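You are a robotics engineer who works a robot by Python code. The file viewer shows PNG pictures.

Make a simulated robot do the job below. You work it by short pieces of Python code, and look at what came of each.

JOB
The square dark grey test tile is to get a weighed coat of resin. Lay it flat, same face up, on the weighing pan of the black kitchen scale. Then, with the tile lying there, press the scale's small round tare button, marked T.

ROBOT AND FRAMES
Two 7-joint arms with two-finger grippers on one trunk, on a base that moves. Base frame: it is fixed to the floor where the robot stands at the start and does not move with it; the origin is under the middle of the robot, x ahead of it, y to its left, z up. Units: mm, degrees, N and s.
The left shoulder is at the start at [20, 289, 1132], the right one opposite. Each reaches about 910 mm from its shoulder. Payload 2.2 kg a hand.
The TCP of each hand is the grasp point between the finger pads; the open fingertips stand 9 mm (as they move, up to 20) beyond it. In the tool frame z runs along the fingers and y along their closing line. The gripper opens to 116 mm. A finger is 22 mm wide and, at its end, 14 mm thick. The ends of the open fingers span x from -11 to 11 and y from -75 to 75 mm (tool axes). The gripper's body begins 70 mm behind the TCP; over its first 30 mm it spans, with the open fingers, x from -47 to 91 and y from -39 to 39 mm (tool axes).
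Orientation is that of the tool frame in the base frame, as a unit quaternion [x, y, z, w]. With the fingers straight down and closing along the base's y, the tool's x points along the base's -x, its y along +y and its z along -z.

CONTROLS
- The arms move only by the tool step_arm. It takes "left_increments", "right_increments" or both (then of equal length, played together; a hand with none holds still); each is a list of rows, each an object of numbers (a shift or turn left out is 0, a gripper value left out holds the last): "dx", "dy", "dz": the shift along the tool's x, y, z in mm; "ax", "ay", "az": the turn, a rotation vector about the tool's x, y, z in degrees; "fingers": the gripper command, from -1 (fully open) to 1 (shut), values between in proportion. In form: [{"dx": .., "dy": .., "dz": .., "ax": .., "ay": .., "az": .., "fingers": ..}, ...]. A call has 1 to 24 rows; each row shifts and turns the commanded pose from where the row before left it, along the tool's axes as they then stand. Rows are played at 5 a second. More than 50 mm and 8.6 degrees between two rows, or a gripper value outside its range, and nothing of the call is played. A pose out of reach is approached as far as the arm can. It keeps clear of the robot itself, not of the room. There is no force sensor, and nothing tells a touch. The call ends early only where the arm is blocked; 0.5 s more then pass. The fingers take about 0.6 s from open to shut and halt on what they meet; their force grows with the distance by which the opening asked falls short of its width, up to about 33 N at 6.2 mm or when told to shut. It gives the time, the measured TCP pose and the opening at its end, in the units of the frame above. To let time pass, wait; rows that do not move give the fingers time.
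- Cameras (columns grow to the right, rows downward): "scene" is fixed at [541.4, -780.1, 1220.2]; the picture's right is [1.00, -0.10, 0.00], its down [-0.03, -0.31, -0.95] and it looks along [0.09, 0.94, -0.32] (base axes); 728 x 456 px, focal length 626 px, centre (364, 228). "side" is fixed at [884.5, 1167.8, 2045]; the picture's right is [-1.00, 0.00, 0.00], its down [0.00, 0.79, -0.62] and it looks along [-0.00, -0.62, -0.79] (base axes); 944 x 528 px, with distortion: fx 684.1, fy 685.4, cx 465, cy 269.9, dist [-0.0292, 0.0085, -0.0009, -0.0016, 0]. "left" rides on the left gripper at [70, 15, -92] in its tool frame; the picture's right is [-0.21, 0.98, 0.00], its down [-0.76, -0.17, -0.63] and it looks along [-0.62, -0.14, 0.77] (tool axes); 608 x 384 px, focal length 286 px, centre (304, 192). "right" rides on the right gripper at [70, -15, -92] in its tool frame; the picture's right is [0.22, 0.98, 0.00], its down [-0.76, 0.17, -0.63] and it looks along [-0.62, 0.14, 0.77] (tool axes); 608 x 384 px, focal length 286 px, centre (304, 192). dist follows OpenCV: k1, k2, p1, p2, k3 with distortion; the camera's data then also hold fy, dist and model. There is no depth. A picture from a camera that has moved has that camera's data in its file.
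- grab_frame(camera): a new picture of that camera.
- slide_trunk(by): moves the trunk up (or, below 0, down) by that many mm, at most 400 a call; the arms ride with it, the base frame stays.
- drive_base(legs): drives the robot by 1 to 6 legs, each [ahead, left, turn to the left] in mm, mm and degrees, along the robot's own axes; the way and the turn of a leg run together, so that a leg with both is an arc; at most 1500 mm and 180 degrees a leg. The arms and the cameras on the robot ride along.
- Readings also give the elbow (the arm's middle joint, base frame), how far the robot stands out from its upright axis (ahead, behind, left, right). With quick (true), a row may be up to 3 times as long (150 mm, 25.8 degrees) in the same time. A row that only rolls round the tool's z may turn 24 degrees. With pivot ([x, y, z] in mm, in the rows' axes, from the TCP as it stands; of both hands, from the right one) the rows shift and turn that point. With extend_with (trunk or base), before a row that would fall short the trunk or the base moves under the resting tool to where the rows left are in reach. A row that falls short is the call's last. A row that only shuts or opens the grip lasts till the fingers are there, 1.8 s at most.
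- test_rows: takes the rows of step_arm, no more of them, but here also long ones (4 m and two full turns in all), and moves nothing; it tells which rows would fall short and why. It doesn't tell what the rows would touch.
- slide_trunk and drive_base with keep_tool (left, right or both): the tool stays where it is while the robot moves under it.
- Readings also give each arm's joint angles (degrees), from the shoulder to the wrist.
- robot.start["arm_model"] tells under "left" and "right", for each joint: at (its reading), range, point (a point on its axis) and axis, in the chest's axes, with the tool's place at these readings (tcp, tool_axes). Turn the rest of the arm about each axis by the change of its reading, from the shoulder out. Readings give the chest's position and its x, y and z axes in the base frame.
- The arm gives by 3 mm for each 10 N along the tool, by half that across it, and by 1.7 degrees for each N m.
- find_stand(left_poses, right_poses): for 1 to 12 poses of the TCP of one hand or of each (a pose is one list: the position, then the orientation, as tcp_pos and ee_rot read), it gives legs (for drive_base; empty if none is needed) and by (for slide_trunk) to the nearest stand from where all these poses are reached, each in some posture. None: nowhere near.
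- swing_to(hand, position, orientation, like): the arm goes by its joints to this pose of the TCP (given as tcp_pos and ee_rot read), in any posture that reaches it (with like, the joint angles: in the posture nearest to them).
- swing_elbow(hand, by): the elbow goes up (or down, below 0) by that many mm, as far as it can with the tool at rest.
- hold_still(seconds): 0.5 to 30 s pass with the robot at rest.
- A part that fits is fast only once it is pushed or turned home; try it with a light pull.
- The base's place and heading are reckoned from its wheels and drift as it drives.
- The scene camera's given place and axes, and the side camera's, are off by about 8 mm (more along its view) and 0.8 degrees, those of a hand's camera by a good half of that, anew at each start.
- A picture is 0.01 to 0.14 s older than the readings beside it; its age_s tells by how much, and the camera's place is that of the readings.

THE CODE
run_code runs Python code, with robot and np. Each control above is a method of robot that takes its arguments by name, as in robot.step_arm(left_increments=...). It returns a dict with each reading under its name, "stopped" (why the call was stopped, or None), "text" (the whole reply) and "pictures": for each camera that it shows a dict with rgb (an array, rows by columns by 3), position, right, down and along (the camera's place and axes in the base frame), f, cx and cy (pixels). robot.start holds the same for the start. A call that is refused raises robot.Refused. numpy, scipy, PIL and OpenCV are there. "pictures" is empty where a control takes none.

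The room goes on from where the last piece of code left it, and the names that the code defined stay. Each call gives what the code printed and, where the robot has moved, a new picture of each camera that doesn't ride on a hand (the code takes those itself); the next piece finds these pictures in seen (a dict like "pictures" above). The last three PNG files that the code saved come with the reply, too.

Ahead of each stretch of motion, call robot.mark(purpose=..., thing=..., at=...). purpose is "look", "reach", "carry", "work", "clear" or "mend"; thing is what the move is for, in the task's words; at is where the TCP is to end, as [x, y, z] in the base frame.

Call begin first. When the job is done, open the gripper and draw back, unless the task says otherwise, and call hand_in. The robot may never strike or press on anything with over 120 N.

Request:
begin()

```text
The code runs in /workdir/runs/start0.
clock: 0.0
left_tcp_pos: [472.9, 184.1, 1006.9]
left_ee_rot: [0.0, 1.0, 0.0, -0.001]
left_finger_gap: 114.4
left_joint angles: [151.1, -3.5, 13.8, 106.7, -5.2, -44.4, 17.5]
left_elbow: [221.0, 260.0, 1436.6]
right_tcp_pos: [347.8, -200.3, 1070.0]
right_ee_rot: [0.0, 1.0, 0.0, 0.0]
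right_finger_gap: 114.3
right_joint angles: [167.7, 14.8, 26.3, 127.4, -24.5, -50.3, 40.1]
right_elbow: [120.6, -366.4, 1473.7]
trunk travel left (down, up): [-275.0, 215.0]
robot x, y, heading: [0.7, 0.9, 0.1]
stands out: [528.0, 292.0, 349.0, 440.0]
chest position: [2.0, -0.9, 1130.4]
chest axes: [[1.0, 0.0, -0.0032], [0.0, 1.0, 0.0005], [0.0032, -0.0005, 1.0]]
at 0 s; pictures: scene, side
```

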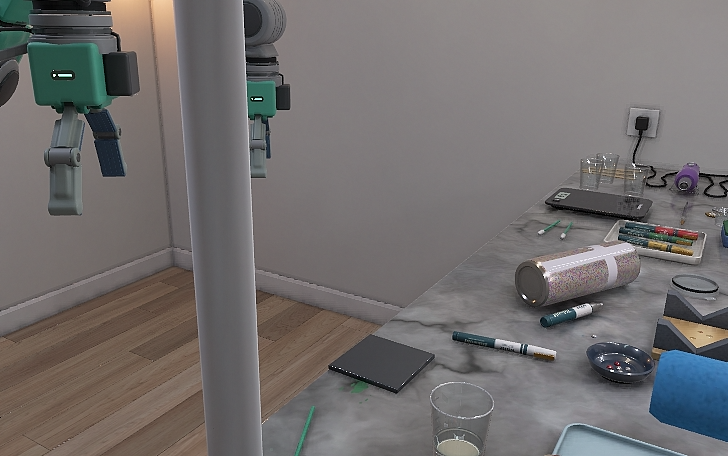

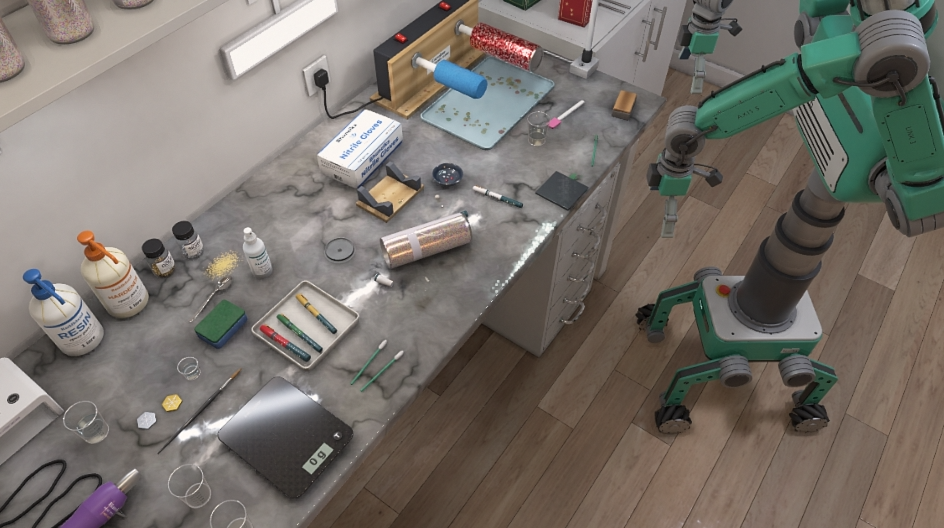

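```python
import numpy as np, cv2
from PIL import Image
print(robot.start.keys())
print(robot.start['text'])
P=robot.start['pictures']
for k,v in P.items():
    print(k,{a:b for a,b in v.items() if a!='rgb'})
print(robot.start['arm_model'])
def crop(img,x0,y0,x1,y1,s,name):
    im=Image.fromarray(img[y0:y1,x0:x1]).resize(((x1-x0)*s,(y1-y0)*s),Image.BICUBIC); im.save(name)
crop(P['scene']['rgb'],300,310,460,420,6,'a.png')
crop(P['side']['rgb'],510,150,620,230,8,'b.png')
crop(P['side']['rgb'],200,360,380,510,6,'c.png')
```

```text
dict_keys(['stopped', 'text', 'clock', 'left_tcp_pos', 'left_ee_rot', 'left_finger_gap', 'left_joint angles', 'left_elbow', 'right_tcp_pos', 'right_ee_rot', 'right_finger_gap', 'right_joint angles', 'right_elbow', 'trunk travel left (down, up)', 'robot x, y, heading', 'stands out', 'chest position', 'chest axes', 'pictures', 'arm_model'])
clock: 0.0
left_tcp_pos: [472.9, 184.1, 1006.9]
left_ee_rot: [0.0, 1.0, 0.0, -0.001]
left_finger_gap: 114.4
left_joint angles: [151.1, -3.5, 13.8, 106.7, -5.2, -44.4, 17.5]
left_elbow: [221.0, 260.0, 1436.6]
right_tcp_pos: [347.8, -200.3, 1070.0]
right_ee_rot: [0.0, 1.0, 0.0, 0.0]
right_finger_gap: 114.3
right_joint angles: [167.7, 14.8, 26.3, 127.4, -24.5, -50.3, 40.1]
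right_elbow: [120.6, -366.4, 1473.7]
trunk travel left (down, up): [-275.0, 215.0]
robot x, y, heading: [0.7, 0.9, 0.1]
stands out: [528.0, 292.0, 349.0, 440.0]
chest position: [2.0, -0.9, 1130.4]
chest axes: [[1.0, 0.0, -0.0032], [0.0, 1.0, 0.0005], [0.0032, -0.0005, 1.0]]
scene {'position': array([ 541.4, -780.1, 1220.2]), 'right': array([ 0.9954, -0.0953,  0.    ]), 'down': array([-0.03  , -0.3137, -0.9491]), 'along': array([ 0.0905,  0.9447, -0.3151]), 'f': 626.4, 'cx': 364.0, 'cy': 228.0, 'age_s': 0.057}
right {'position': array([ 277.7, -214.1, 1162.7]), 'right': array([-0.216 ,  0.9764,  0.0014]), 'down': array([0.757 , 0.1666, 0.6318]), 'along': array([ 0.6167,  0.1376, -0.7751]), 'f': 286.4, 'cx': 304.0, 'cy': 192.0, 'age_s': 0.031}
left {'position': array([ 403.8,  197.8, 1097.9]), 'right': array([2.145e-01, 9.767e-01, 6.000e-04]), 'down': array([ 0.756 , -0.1665,  0.6331]), 'along': array([ 0.6184, -0.1353, -0.7741]), 'f': 286.4, 'cx': 304.0, 'cy': 192.0, 'age_s': 0.029}
side {'position': array([ 884.5, 1167.8, 2045. ]), 'right': array([-1.    ,  0.0015,  0.    ]), 'down': array([ 0.0012,  0.7879, -0.6158]), 'along': array([-0.0009, -0.6158, -0.7879]), 'f': 684.1, 'cx': 465.0, 'cy': 269.9, 'fy': 685.4, 'dist': array([-0.0292,  0.0085, -0.0009, -0.0016,  0.    ]), 'model': 'radial', 'age_s': 0.113}
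{'left': {'at': [151.06, -3.5, 13.77, 106.68, -5.22, -44.38, 17.46], 'range': [[-66.0, 170.0], [-23.0, 147.0], [-147.0, 147.0], [2.0, 144.0], [-164.0, 164.0], [-115.0, 115.0], [-172.0, 172.0]], 'point': [[16.3, 216.2, 1.0], [16.3, 289.2, 0.9], [68.8, 282.6, 96.5], [217.5, 259.7, 304.5], [311.7, 233.1, 249.9], [465.0, 185.1, 87.5], [465.3, 185.0, 32.5]], 'axis': [[0.0, -1.0, 0.0005], [-0.8767, 0.0003, 0.4811], [-0.4802, 0.0606, -0.8751], [0.2371, 0.9694, -0.063], [-0.6711, 0.2104, 0.7109], [-0.3001, -0.9539, -0.001], [-0.0055, 0.0006, 1.0]], 'slides': [False, False, False, False, False, False, False], 'tcp': [466.1, 184.9, -120.1], 'tool_axes': [[-1.0, 0.0, -0.0055], [0.0, 1.0, -0.0006], [0.0055, -0.0006, -1.0]]}, 'right': {'at': [167.7, 14.79, 26.32, 127.39, -24.47, -50.29, 40.06], 'range': [[-66.0, 170.0], [-23.0, 147.0], [-147.0, 147.0], [2.0, 144.0], [-164.0, 164.0], [-115.0, 115.0], [-172.0, 172.0]], 'point': [[16.3, -215.0, 1.2], [16.3, -288.0, 1.2], [38.5, -315.8, 104.5], [118.3, -367.3, 343.0], [204.1, -312.2, 296.6], [339.4, -199.1, 151.4], [339.7, -199.1, 96.4]], 'axis': [[0.0, -1.0, 0.0005], [0.9777, -0.0001, -0.2098], [0.2028, -0.2547, 0.9455], [-0.3855, 0.8668, 0.3162], [0.592, 0.4953, -0.6358], [0.644, -0.765, 0.0038], [0.0055, -0.0003, -1.0]], 'slides': [False, False, False, False, False, False, False], 'tcp': [340.5, -199.1, -56.2], 'tool_axes': [[-1.0, -0.0005, -0.0055], [-0.0005, 1.0, -0.0003], [0.0055, -0.0003, -1.0]]}}
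at 0 s; pictures: a.png, b.png, c.png
```

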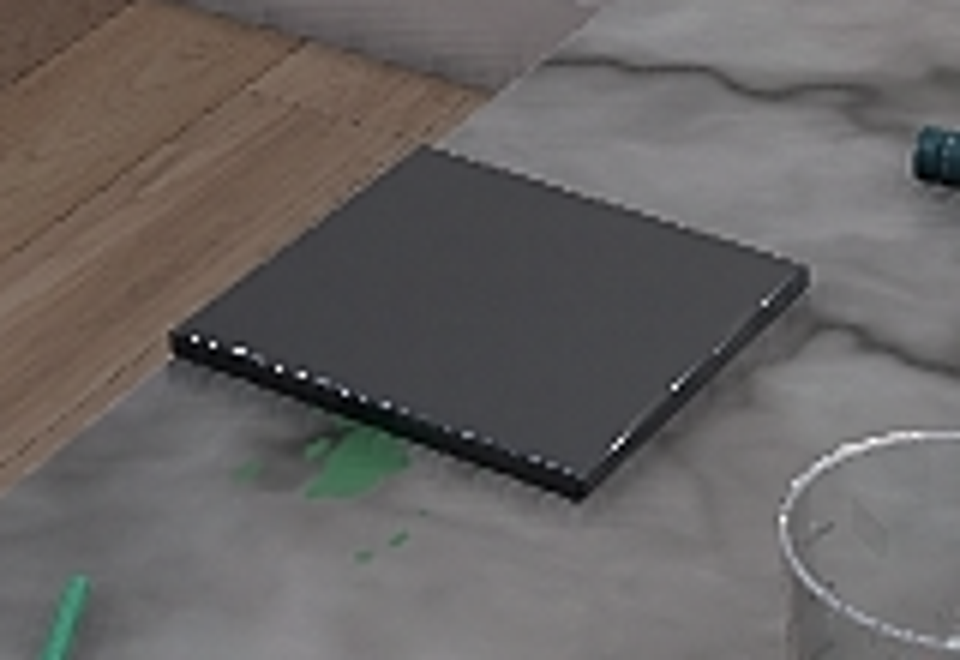

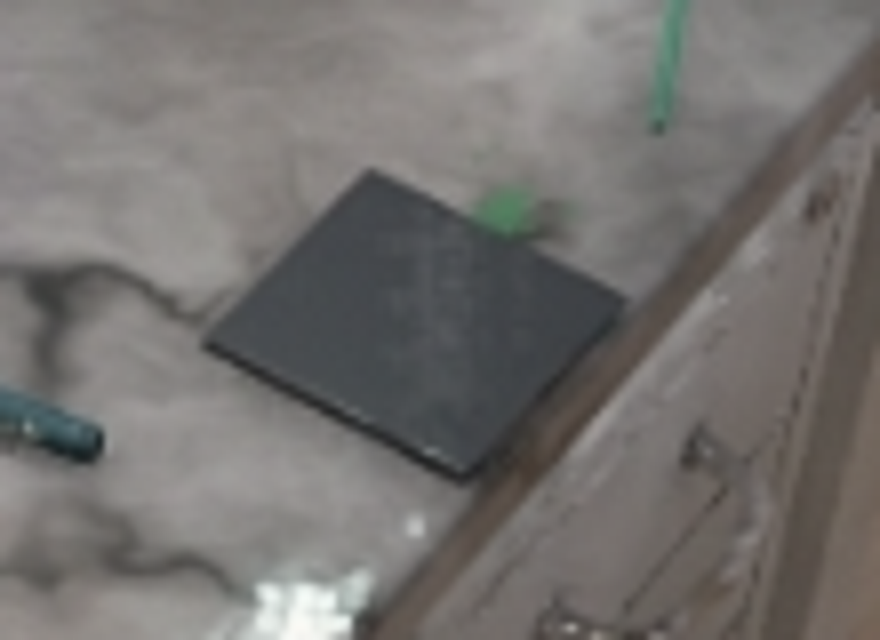

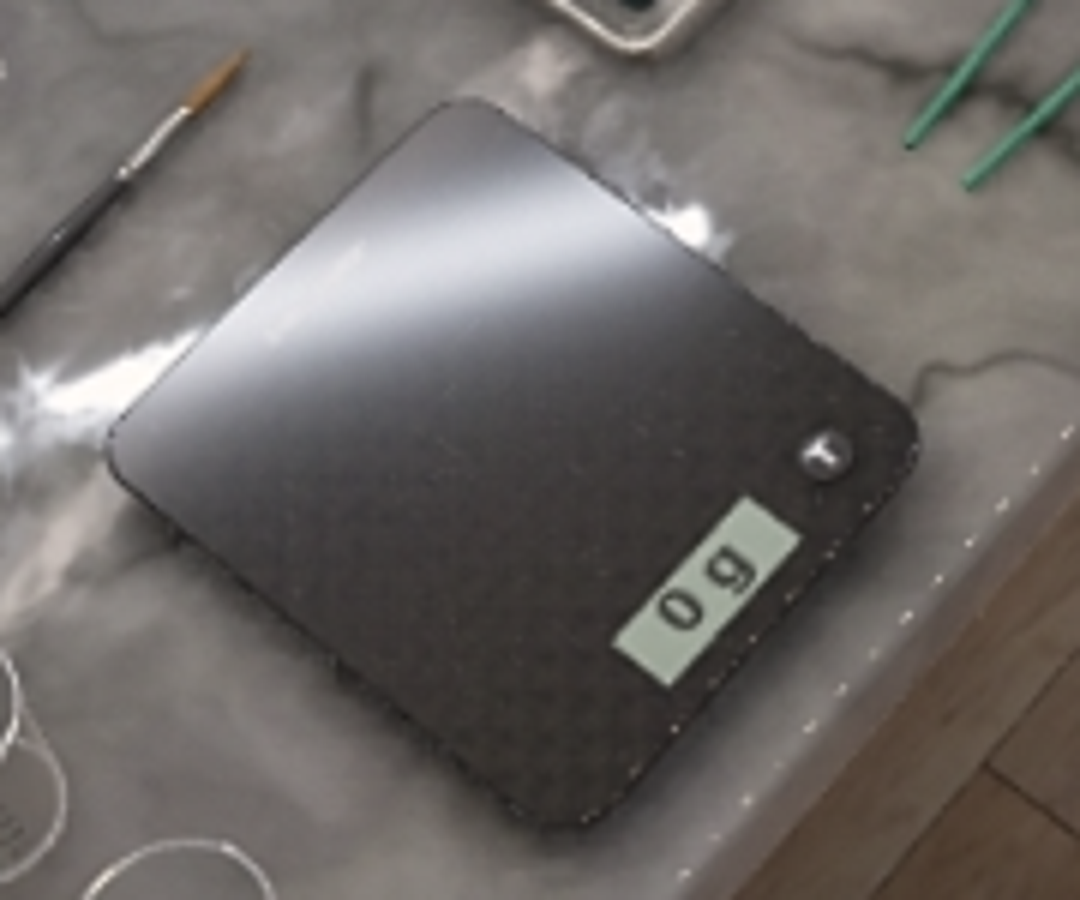

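```python
from scipy.spatial.transform import Rotation as R
def ray(c,u,v):
    if 'dist' in c:
        K=np.array([[c['f'],0,c['cx']],[0,c['fy'],c['cy']],[0,0,1]])
        x,y=cv2.undistortPoints(np.array([[[u,v]]],float),K,np.array(c['dist']))[0,0]
    else:
        x,y=(u-c['cx'])/c['f'],(v-c['cy'])/c['f']
    d=np.array(c['along'])+x*np.array(c['right'])+y*np.array(c['down'])
    return np.array(c['position'],float),d/np.linalg.norm(d)
def onz(c,u,v,z):
    o,d=ray(c,u,v); return o+d*(z-o[2])/d[2]
def tri(*obs):
    A=np.zeros((3,3));b=np.zeros(3);rs=[]
    for c,u,v in obs:
        o,d=ray(c,u,v);M=np.eye(3)-np.outer(d,d);A+=M;b+=M@o;rs.append((o,M))
    p=np.linalg.solve(A,b)
    return p,[np.linalg.norm(M@(p-o)) for o,M in rs]
def proj(c,p):
    q=np.array(p,float)-c['position']; x,y,z=q@c['right'],q@c['down'],q@c['along']
    x/=z;y/=z
    if 'dist' in c:
        k1,k2,p1,p2,k3=c['dist'];r=x*x+y*y;f=1+k1*r+k2*r*r
        x,y=x*f+2*p1*x*y+p2*(r+2*x*x),y*f+p1*(r+2*y*y)+2*p2*x*y
    return np.array([c['cx']+c['f']*x,c['cy']+c.get('fy',c['f'])*y])
np.set_printoptions(precision=2,suppress=True)
S,D=P['scene'],P['side']
sc=[(170,333),(424,146),(810,268),(583,480)]
sd=[(628,300),(465,474),(204,340),(372,168)]
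for a,b in zip(sc,sd):
    print(tri((S,300+a[0]/6-.5,310+a[1]/6-.5),(D,510+b[0]/8-.5,150+b[1]/8-.5)))
L0=robot.grab_frame(camera='left')['pictures']['left'];R0=robot.grab_frame(camera='right')['pictures']['right']
crop(L0['rgb'],0,0,608,384,2,'a.png');crop(R0['rgb'],0,0,608,384,2,'b.png')
crop(S['rgb'],530,150,690,250,7,'c.png')
```

```text
(array([565.41, -72.85, 800.31]), [np.float64(2.8085949382975532), np.float64(2.80859493829734)])
(array([626.55,   4.06, 801.45]), [np.float64(1.3138048067283057), np.float64(1.313804806728141)])
(array([704.85, -56.05, 799.24]), [np.float64(0.07352993818833013), np.float64(0.07352993818847103)])
(array([ 643.8 , -134.16,  799.04]), [np.float64(1.0987906239205396), np.float64(1.098790623920524)])
at 0 s; pictures: a.png, b.png, c.png
```

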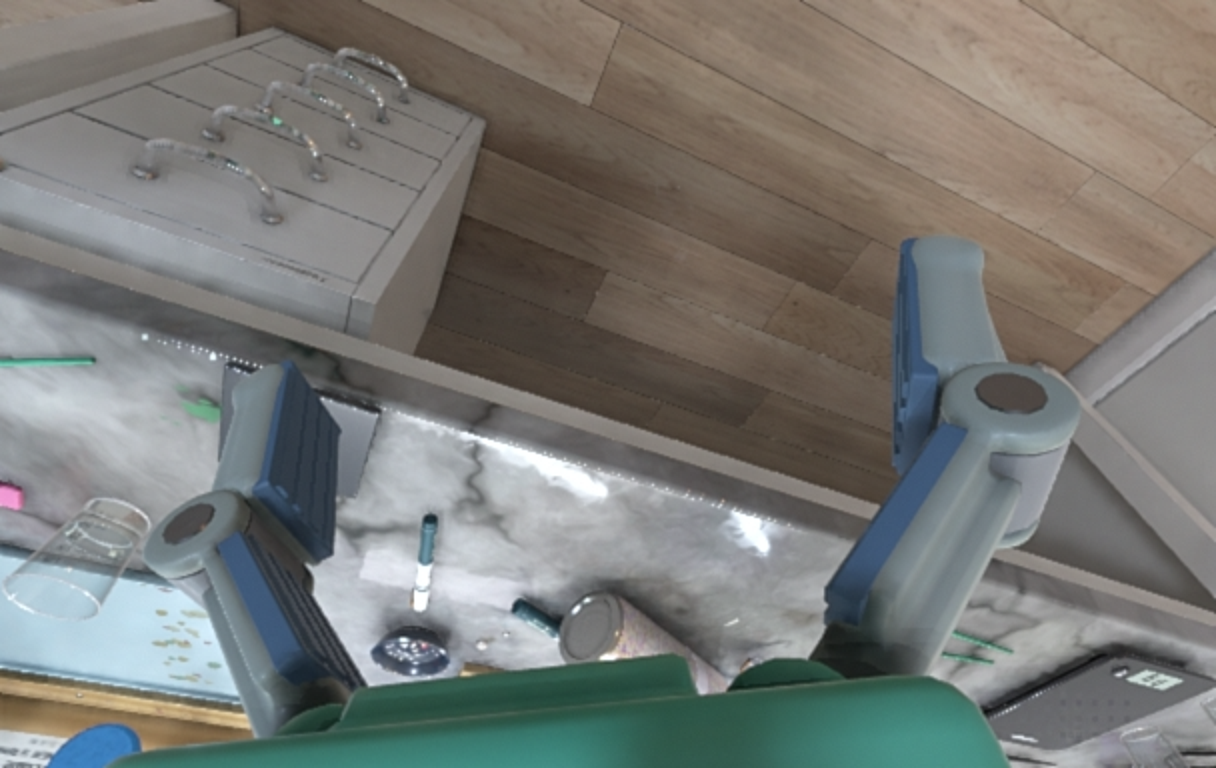

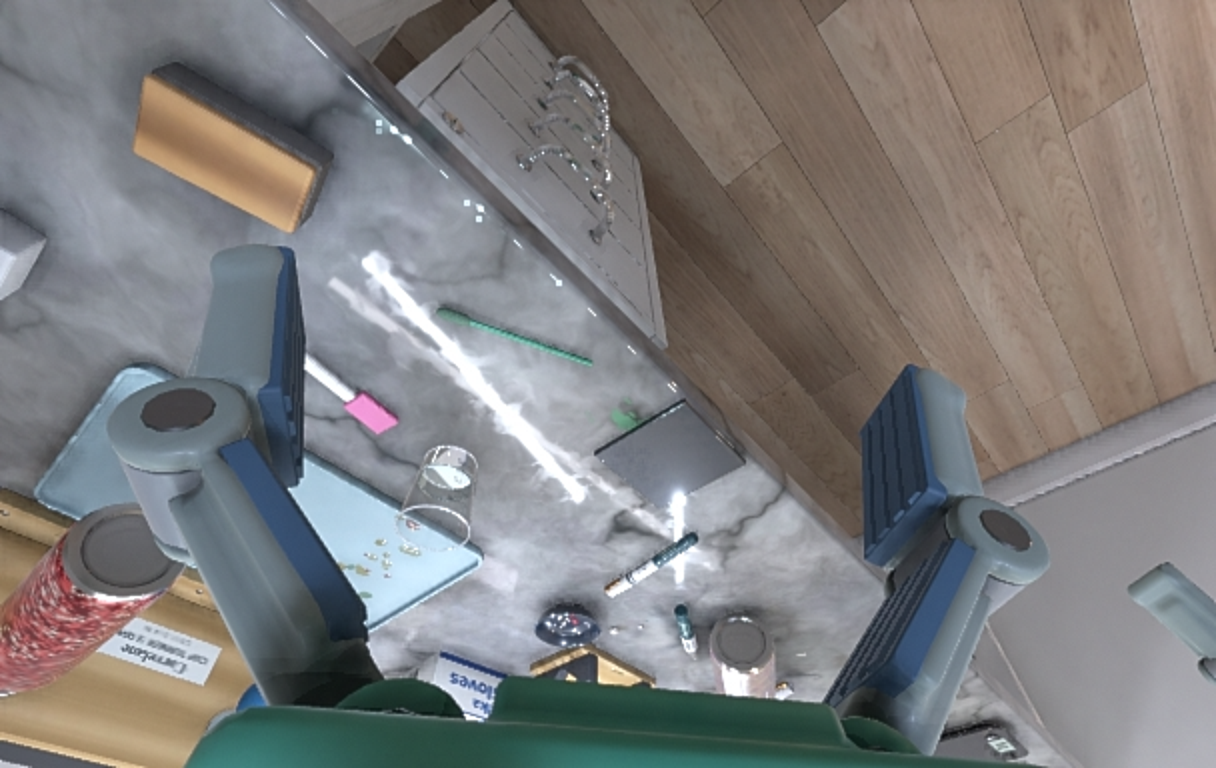

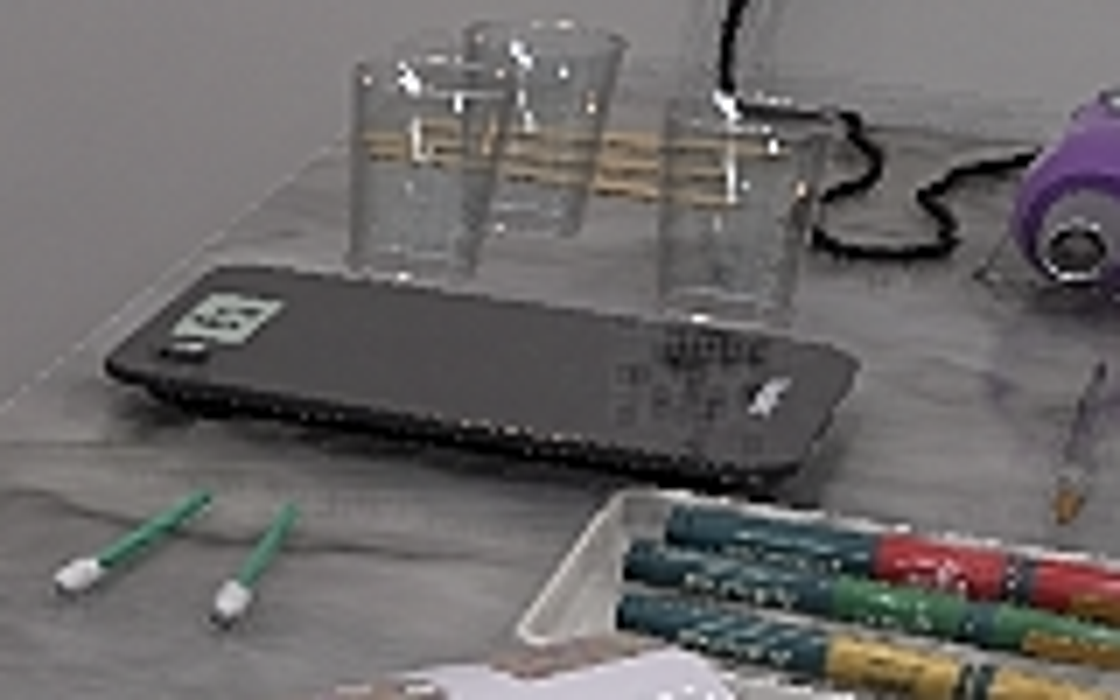

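```python
def sS(u,v): return (S,530+u/7-.5,150+v/7-.5)
def sD(u,v): return (D,200+u/6-.5,360+v/6-.5)
print('button',tri(sS(187,347),sD(825,453)))
for a,b in [((170,338),(802,538)),((245,345),(748,495)),((283,302),(612,645)),((207,293),(668,688))]:
    print('disp',tri(sS(*a),sD(*b)))
print('swab',tri(sS(210,495),sD(966,186)),tri(sS(292,508),sD(908,146)))
for u,v in [(465,85),(940,425),(565,850),(90,450)]:
    print('corner',onz(*sD(u,v),812))
for u,v in [(665,97),(588,198),(500,297),(420,395),(315,520)]:
    print('edge',onz(D,u,v,794))
print('pole',onz(D,585,68,810))
for n,(u,v) in dict(w1=(650,320),w2=(672,420),w3=(808,420)).items(): print(n,onz(D,u,v,50))
print('cab',onz(D,540,357,0),onz(D,598,278,0))
crop(R0['rgb'],280,180,400,270,9,'a.png');crop(L0['rgb'],90,160,210,260,9,'b.png');crop(D['rgb'],400,0,944,528,2,'c.png')
```

```text
button (array([1132.02,  607.67,  814.87]), [np.float64(2.253553529726328), np.float64(2.2535535297266014)])
disp (array([1137.04,  634.56,  810.43]), [np.float64(2.301389451739229), np.float64(2.301389451739133)])
disp (array([1156.78,  619.9 ,  811.18]), [np.float64(3.284463481910271), np.float64(3.2844634819107212)])
disp (array([1192.25,  670.5 ,  812.09]), [np.float64(2.5517785373950623), np.float64(2.5517785373947124)])
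disp (array([1171.53,  685.06,  812.42]), [np.float64(1.2486854243071606), np.float64(1.2486854243066596)])
swab (array([1098.98,  502.01,  796.44]), [np.float64(2.6144093669935136), np.float64(2.6144093669938115)]) (array([1119.92,  486.79,  796.36]), [np.float64(2.288562762282597), np.float64(2.288562762282532)])
corner [1268.56  473.1   812.  ]
corner [1094.36  597.66  812.  ]
corner [1194.82  736.17  812.  ]
corner [1367.58  606.81  812.  ]
edge [ 300.13 -445.56  794.  ]
edge [571.08 -40.07 794.  ]
edge [804.35 267.5  794.  ]
edge [974.97 512.2  794.  ]
edge [1155.49  764.25  794.  ]
pole [ 522.84 -561.19  810.  ]
w1 [ 232.55 -167.36   50.  ]
w2 [225.51 213.52  50.  ]
w3 [-211.23  217.04   50.  ]
cab [623.46 -48.77   0.  ] [ 381.22 -391.01    0.  ]
at 0 s; pictures: a.png, b.png, c.png
```

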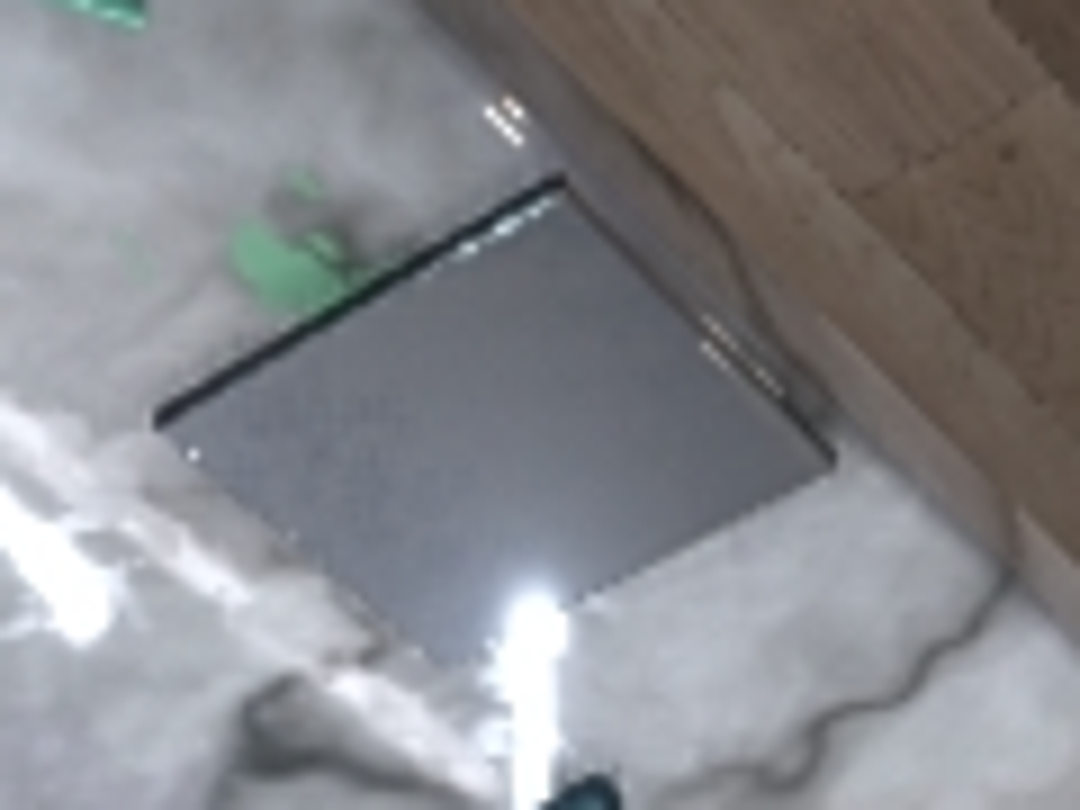

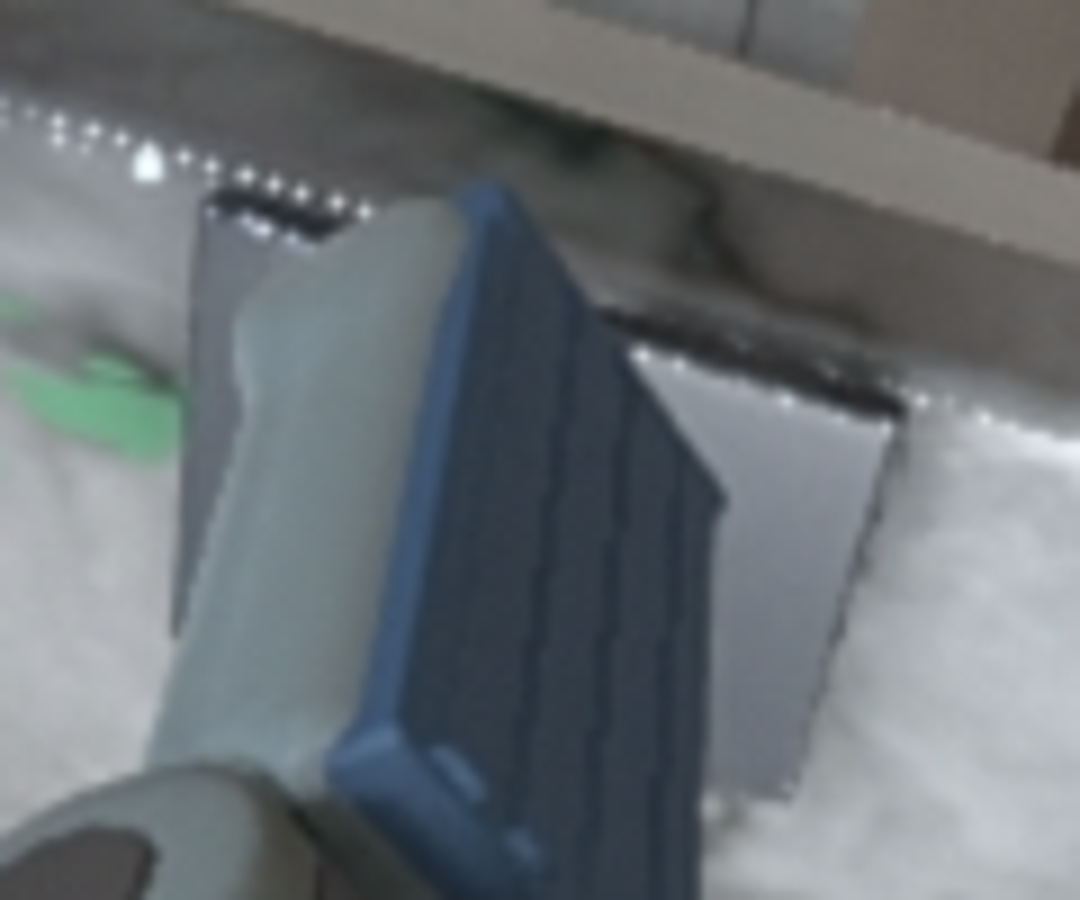

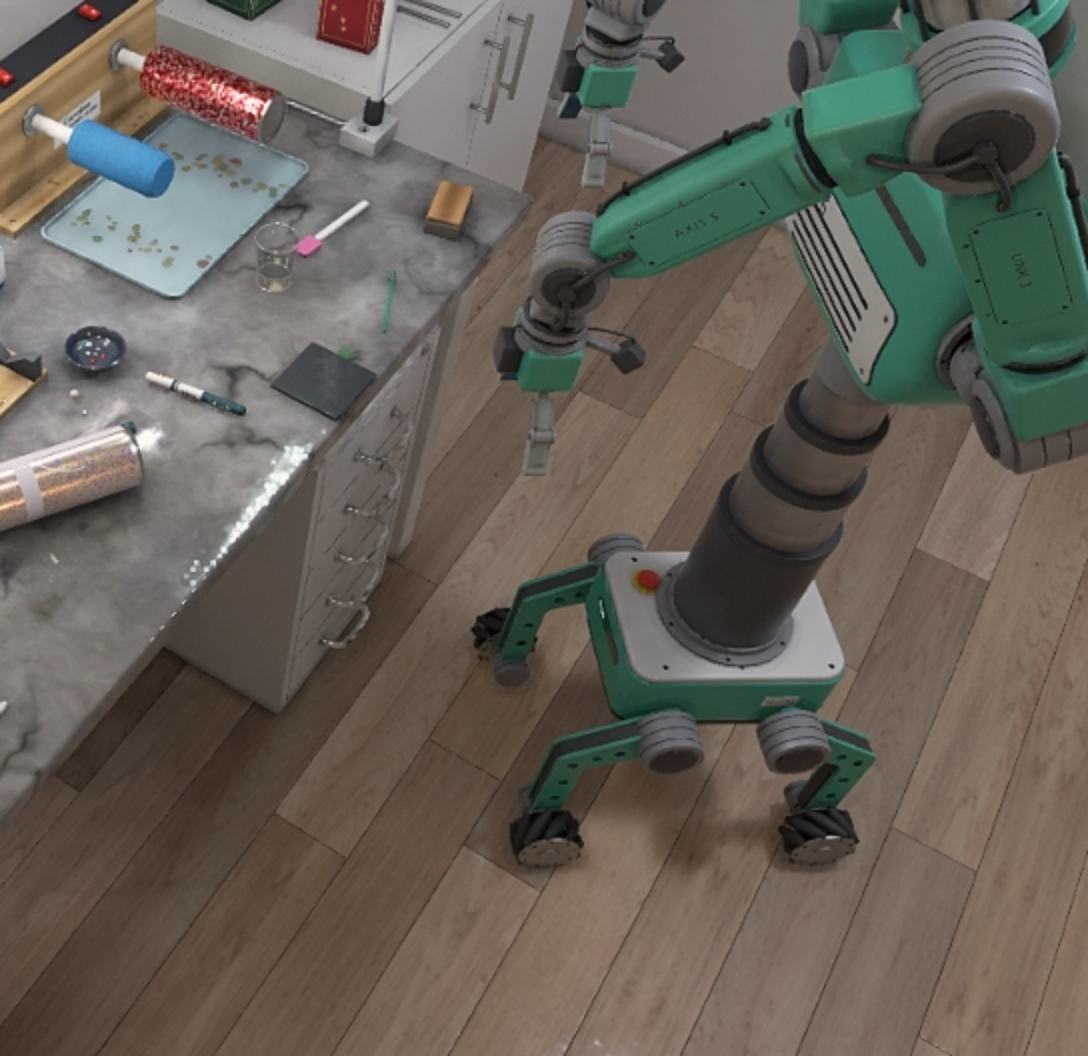

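```python
from scipy.optimize import least_squares
def adj(c,e):
    M=np.array([c['right'],c['down'],c['along']],float).T
    U,_,Vt=np.linalg.svd(M);M=U@Vt
    M2=M@R.from_rotvec(np.radians(e[3:6])).as_matrix()
    d=dict(c);d['position']=np.array(c['position'])+M@e[:3];d['right'],d['down'],d['along']=M2.T
    return d
def cp(x0,y0,s,u,v): return (x0+u/s-.5,y0+v/s-.5)
def tile_c(t):
    x,y,z,a,w=t[:5];a=np.radians(a);f=np.array([np.cos(a),np.sin(a),0]);l=np.array([-np.sin(a),np.cos(a),0]);c=np.array([x,y,z])
    return dict(A=c-f*w/2-l*w/2,B=c-f*w/2+l*w/2,C=c+f*w/2+l*w/2,D=c+f*w/2-l*w/2)
cams={'S':(S,'scene'),'D':(D,'side'),'R0':(R0,'right'),'L0':(L0,'left')}
obs=[]
for n,a,b in zip('ABCD',sc,sd):
    obs+= [('S',n,cp(300,310,6,*a),.6),('D',n,cp(510,150,8,*b),.6)]
for n,a in zip('ABCD',[(566,190),(836,465),(455,678),(157,430)]): obs.append(('R0',n,cp(280,180,9,*a),.6 if n!='C' else 1.5))
for n,a in zip('ABC',[(203,207),(903,421),(793,800)]): obs.append(('L0',n,cp(90,160,9,*a),.7))
for n,a,b in [('btn',(187,347),(825,453)),('d1',(170,338),(802,538)),('d2',(245,345),(748,495)),('d3',(283,302),(612,645)),('d4',(207,293),(668,688)),('s1',(210,495),(966,186)),('s2',(292,508),(908,146))]:
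    obs+=[('S',n,cp(530,150,7,*a),.7),('D',n,cp(200,360,6,*b),.6)]
obs+=[('S','st',cp(300,310,6,78,580),.7),('D','st',cp(510,150,8,657,128),.7),('R0','st',cp(0,0,2,592,362),.8),('L0','st',cp(0,0,2,94,360),.8)]
obs+=[('L0','s1',cp(0,0,2,1012,652),1),('L0','s2',cp(0,0,2,992,661),1)]
names=['scene','side','right','left']
def solve(obs,extra=None):
    pts=sorted({o[1] for o in obs}-set('ABCD'))
    p0=[tri(*[(cams[o[0]][0],*o[2]) for o in obs if o[1]==n])[0] for n in pts]
    x0=np.r_[np.zeros(24),[635,-65,800,-38,99],np.ravel(p0)]
    def un(x):
        E={n:x[6*i:6*i+6] for i,n in enumerate(names)};Q=tile_c(x[24:29]);Q.update({n:x[29+3*i:32+3*i] for i,n in enumerate(pts)});return E,Q
    def f(x):
        E,Q=un(x);C={k:adj(c,E[n]) for k,(c,n) in cams.items()}
        r=[(proj(C[k],Q[n])-uv)/s for k,n,uv,s in obs]
        r+=[E['scene']/[5,5,8,.5,.5,.5],E['side']/[5,5,8,.5,.5,.5],E['right']/[3,3,4,.3,.3,.3],E['left']/[3,3,4,.3,.3,.3]]
        if extra: r.append(extra(E,Q,C,x))
        return np.concatenate(r)
    s=least_squares(f,x0);cov=np.linalg.inv(s.jac.T@s.jac);E,Q=un(s.x)
    print('cost',s.cost,'tile',s.x[24:29],'+-',np.sqrt(np.diag(cov))[24:29])
    return E,Q,s
E,Q,s=solve(obs)
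print(E);print(Q);print(s.fun[:2*len(obs)].reshape(-1,2).T)
def rot(yaw): return R.from_euler('z',yaw,degrees=True)*R.from_quat([0,1,0,0])
def rows_to(p0,r0,wps):
    # wps: list of (pos, Rotation, fingers or None) -> rows in tool axes
    out=[];p=np.array(p0,float);r=r0
    for q,rq,g in wps:
        d=r.inv().apply(np.array(q)-p);a=np.degrees((r.inv()*rq).as_rotvec())
        row=dict(dx=float(d[0]),dy=float(d[1]),dz=float(d[2]),ax=float(a[0]),ay=float(a[1]),az=float(a[2]))
        if g is not None: row['fingers']=float(g)
        out.append(row);p=np.array(q,float);r=rq
    return out
st=robot.start
t=s.x[24:29]
print(robot.test_rows(right_increments=rows_to(st['right_tcp_pos'],R.from_quat(st['right_ee_rot']),[([t[0],t[1],880],rot(t[3]),None),([t[0],t[1],805],rot(t[3]),None)]))['text'])
q=list(rot(-36).as_quat())
print(robot.find_stand(right_poses=[[1247,591,825]+q,[1247,591,900]+q,[1132,608,830]+q])['text'])
print('wall',onz(S,175,265,0),onz(S,385,325,0),onz(S,0,338,0), onz(S,578,171,794))
```

```text
cost 6.6499459267556205 tile [635.08 -78.79 806.95 -37.86  98.01] +- [2.71 2.63 3.3  0.33 0.65]
{'scene': array([ 1.05,  2.38,  6.24, -0.03,  0.05, -0.53]), 'side': array([ 0.03, -1.36, -0.72,  0.44,  0.02,  0.06]), 'right': array([-1.37,  0.63, -0.93, -0.04, -0.03,  0.07]), 'left': array([ 0.89, -0.9 , -1.1 ,  0.02, -0.02,  0.08])}
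{'A': array([566.32, -87.41, 806.95]), 'B': array([626.47, -10.03, 806.95]), 'C': array([703.85, -70.17, 806.95]), 'D': array([ 643.7 , -147.56,  806.95]), 'btn': array([1129.96,  597.6 ,  819.16]), 'd1': array([1134.98,  624.52,  814.66]), 'd2': array([1154.35,  610.06,  815.59]), 'd3': array([1189.93,  660.83,  816.67]), 'd4': array([1169.77,  675.16,  816.87]), 's1': array([1096.87,  491.75,  801.57]), 's2': array([1117.74,  476.27,  801.17]), 'st': array([ 545.61, -169.45,  804.14])}
[[ 0.68  0.   -0.44 -0.19 -0.46 -0.15 -0.05 -0.2  -0.78  0.95 -0.37 -0.24
   0.31  0.21 -0.36  0.08  0.05  0.01  0.01 -0.69 -0.46 -0.05 -0.03  0.93
   0.58 -0.28 -0.28  0.12  0.1   0.22  0.66  0.14 -0.18 -0.13  0.22]
 [ 0.32 -0.2   0.21  0.27 -0.47 -0.45 -0.19  0.2  -0.45  0.89 -0.7  -0.61
  -0.45  0.42  0.27 -0.02  0.03 -0.    0.    0.18 -0.23  0.01 -0.01 -0.24
   0.28 -0.2  -0.11  0.2  -0.02  0.26  0.19  0.65 -0.2  -0.32  0.15]]
every row is in reach
legs: [[750.0, 600.0, 0.0]]
by: 0.0
wall [-154.27 2359.24    0.  ] [ 856.24 1577.87    0.  ] [-707.74 1613.33    0.  ] [1348.75  972.67  794.  ]
at 0 s; pictures: scene, side
```

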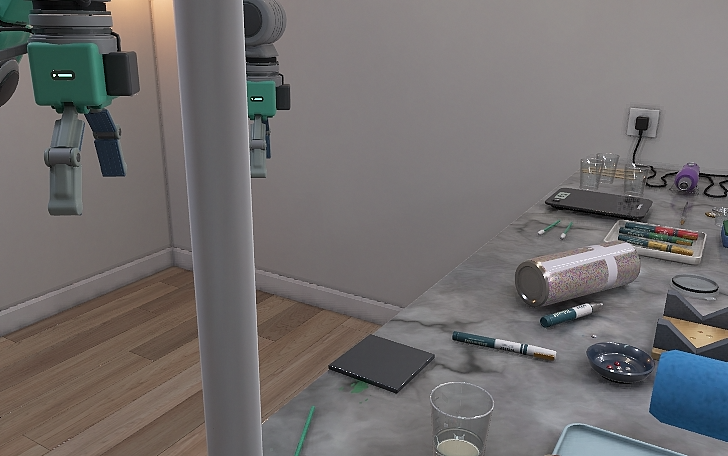

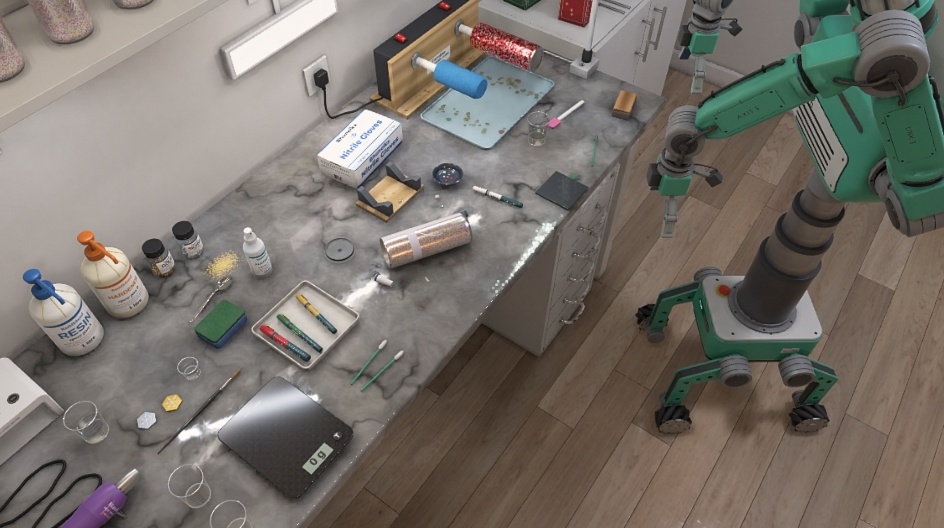

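```python
from scipy.spatial.transform import Slerp
def path(ctrl,r0,r1,n,g=None,ease=True):
    ctrl=np.array(ctrl,float)
    ts=np.linspace(0,1,400);pts=[]
    for t in ts:
        c=ctrl.copy()
        while len(c)>1: c=c[:-1]*(1-t)+c[1:]*t
        pts.append(c[0])
    pts=np.array(pts);sl=np.r_[0,np.cumsum(np.linalg.norm(np.diff(pts,axis=0),axis=1))];sl/=sl[-1]
    w=np.ones(n)
    if ease and n>=4: w=np.minimum(1,np.minimum((np.arange(n)+.8)/2,(n-np.arange(n)-.3)/2.5))
    u=np.cumsum(w)/w.sum();u=np.clip(u,0,1);SL=Slerp([0,1],R.concatenate([r0,r1]))
    return [(np.array([np.interp(a,sl,pts[:,k]) for k in range(3)]),SL(a),g) for a in u]
p0=np.array(st['right_tcp_pos']);r0=R.from_quat(st['right_ee_rot'])
goal=np.array([635.1,-78.8,870]);rg=rot(-37.9)
rows=rows_to(p0,r0,path([p0,[610,-89,1010],goal],r0,rg,11,-1))
print([round(np.linalg.norm([r['dx'],r['dy'],r['dz']])) for r in rows])
print(robot.test_rows(right_increments=rows)['text'])
robot.mark(purpose='reach',thing='square dark grey test tile',at=goal.tolist())
o=robot.step_arm(right_increments=rows);print(o['text'])
cmd=(goal,rg)
g=robot.grab_frame(camera='right');R1=g['pictures']['right'];print({a:b for a,b in R1.items() if a!='rgb'})
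crop(R1['rgb'],0,0,608,384,2,'a.png')
print({n:proj(adj(R1,E['right']),Q[n]) for n in 'ABCD'})
```

```text
[17, 38, 42, 42, 42, 42, 42, 42, 42, 29, 12]
every row is in reach
clock: 3.2
left_tcp_pos: [472.7, 185.2, 1006.7]
left_ee_rot: [0.0, 1.0, 0.0, -0.001]
left_finger_gap: 114.4
left_joint angles: [151.1, -3.5, 13.8, 107.1, -5.2, -44.1, 17.5]
left_elbow: [221.2, 258.6, 1435.3]
right_tcp_pos: [635.2, -77.5, 869.9]
right_ee_rot: [0.324, 0.946, -0.001, -0.001]
right_finger_gap: 114.3
right_joint angles: [112.3, -12.4, 17.6, 55.8, -14.1, -57.1, 63.6]
right_elbow: [358.5, -201.3, 1240.1]
right joints allow a turn about the tool's z of: [100.0, -250.0]
trunk travel left (down, up): [-275.0, 215.0]
robot x, y, heading: [0.7, 0.9, 0.1]
stands out: [691.0, 292.0, 350.0, 356.0]
chest position: [5.9, 1.7, 1131.5]
chest axes: [[1.0, 0.0, -0.0047], [0.0, 1.0, -0.0004], [0.0047, 0.0004, 1.0]]
{'position': array([570.5, -47. , 964.6]), 'right': array([ 0.43,  0.9 , -0.  ]), 'down': array([ 0.7 , -0.33,  0.63]), 'along': array([ 0.57, -0.27, -0.78]), 'f': 286.4, 'cx': 304.0, 'cy': 192.0, 'age_s': 0.051}
{'A': array([224.63,  -2.89]), 'B': array([421.07,  47.01]), 'C': array([357.39, 193.19]), 'D': array([218.44, 168.91])}
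at 3 s; pictures: scene, side, a.png
```

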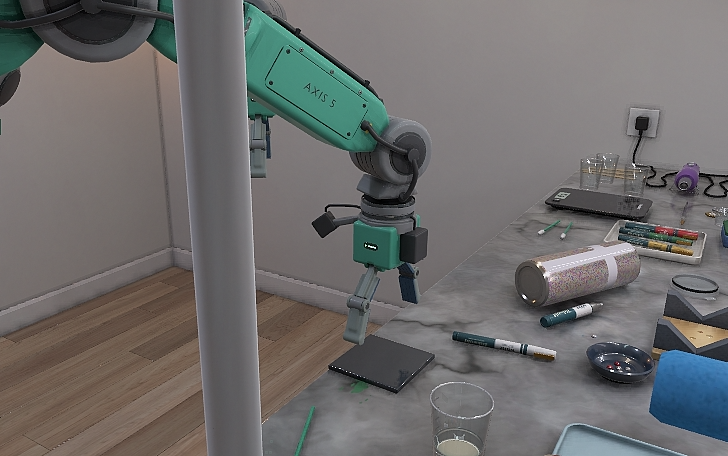

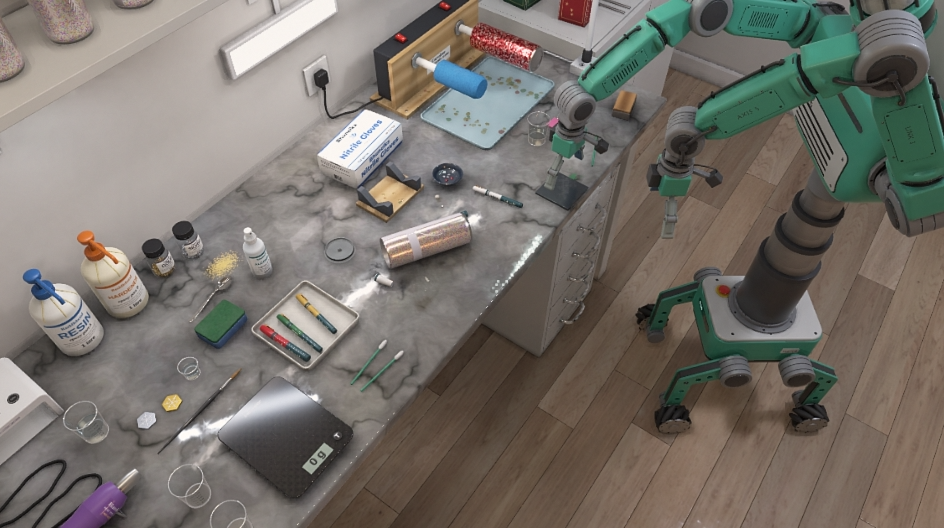

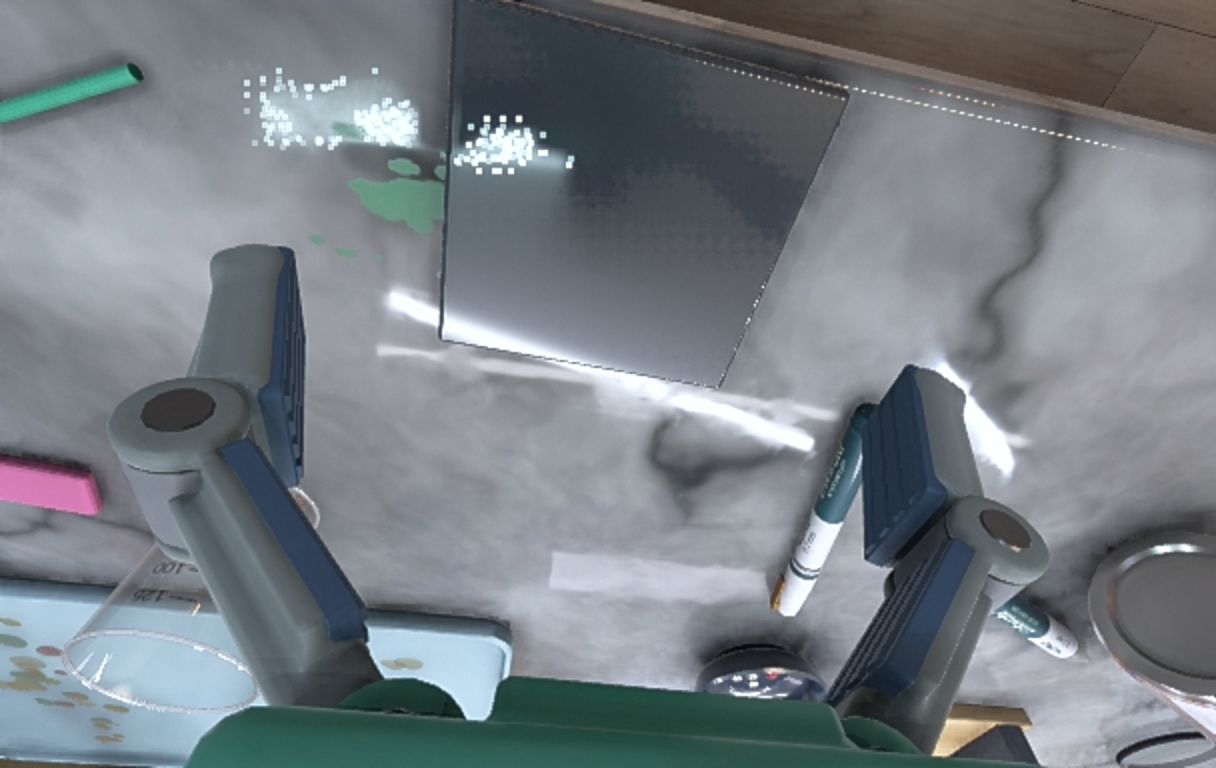

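```python
def tool(o,h='right'): return np.array(o[h+'_tcp_pos']),R.from_quat(o[h+'_ee_rot'])
p1,r1=tool(g)
for y in (-57.2,57.2):
    for x in (11,-11):
        print(x,y,proj(R1,p1+r1.apply([x,y,9])),proj(adj(R1,E['right']),p1+r1.apply([x,y,9])))
def multi(items,name,s=10,h=20):
    W=2*h*s;im=Image.new('RGB',(W*min(3,len(items)),W*((len(items)+2)//3)))
    for i,(img,u,v) in enumerate(items):
        im.paste(Image.fromarray(img).crop((u-h,v-h,u+h,v+h)).resize((W,W),Image.BICUBIC),((i%3)*W,(i//3)*W))
    im.save(name)
I=R1['rgb']
multi([(I,424,46),(I,360,193),(I,220,170),(I,228,10),(I,140,130),(I,460,190)],'a.png')
crop(seen['scene']['rgb'],320,250,450,400,7,'b.png')
```

```text
Traceback (most recent call last):
  File "code6", line 3, in <module>
    p1,r1=tool(g)
          ~~~~^^^
  File "code6", line 2, in tool
    def tool(o,h='right'): return np.array(o[h+'_tcp_pos']),R.from_quat(o[h+'_ee_rot'])
                                           ~^^^^^^^^^^^^^^
KeyError: 'right_tcp_pos'
at 3 s; pictures: none, as the robot has not moved
```

```python
p1,r1=tool(o)
for y in (-57.2,57.2):
    for x in (11,-11):
        print(x,y,proj(R1,p1+r1.apply([x,y,9])),proj(adj(R1,E['right']),p1+r1.apply([x,y,9])))
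print(r1.inv().apply(R1['position']-p1), R.from_quat(st['right_ee_rot']).inv().apply(R0['position']-np.array(st['right_tcp_pos'])))
def multi(items,name,s=10,h=20):
    W=2*h*s;im=Image.new('RGB',(W*min(3,len(items)),W*((len(items)+2)//3)))
    for i,(img,u,v) in enumerate(items):
        im.paste(Image.fromarray(img).crop((u-h,v-h,u+h,v+h)).resize((W,W),Image.BICUBIC),((i%3)*W,(i//3)*W))
    im.save(name)
I=R1['rgb']
multi([(I,424,46),(I,360,193),(I,220,170),(I,228,10),(I,140,130),(I,460,190)],'a.png')
crop(seen['scene']['rgb'],320,250,450,400,7,'b.png')
```

```text
11 -57.2 [167.31 120.33] [172.03 119.25]
-11 -57.2 [171.4  166.39] [175.66 165.08]
11 57.2 [437.   172.08] [439.31 170.42]
-11 57.2 [414.47 208.04] [416.74 206.31]
[ 69.93 -15.81 -94.57] [ 70.1 -13.8 -92.7]
at 3 s; pictures: a.png, b.png
```

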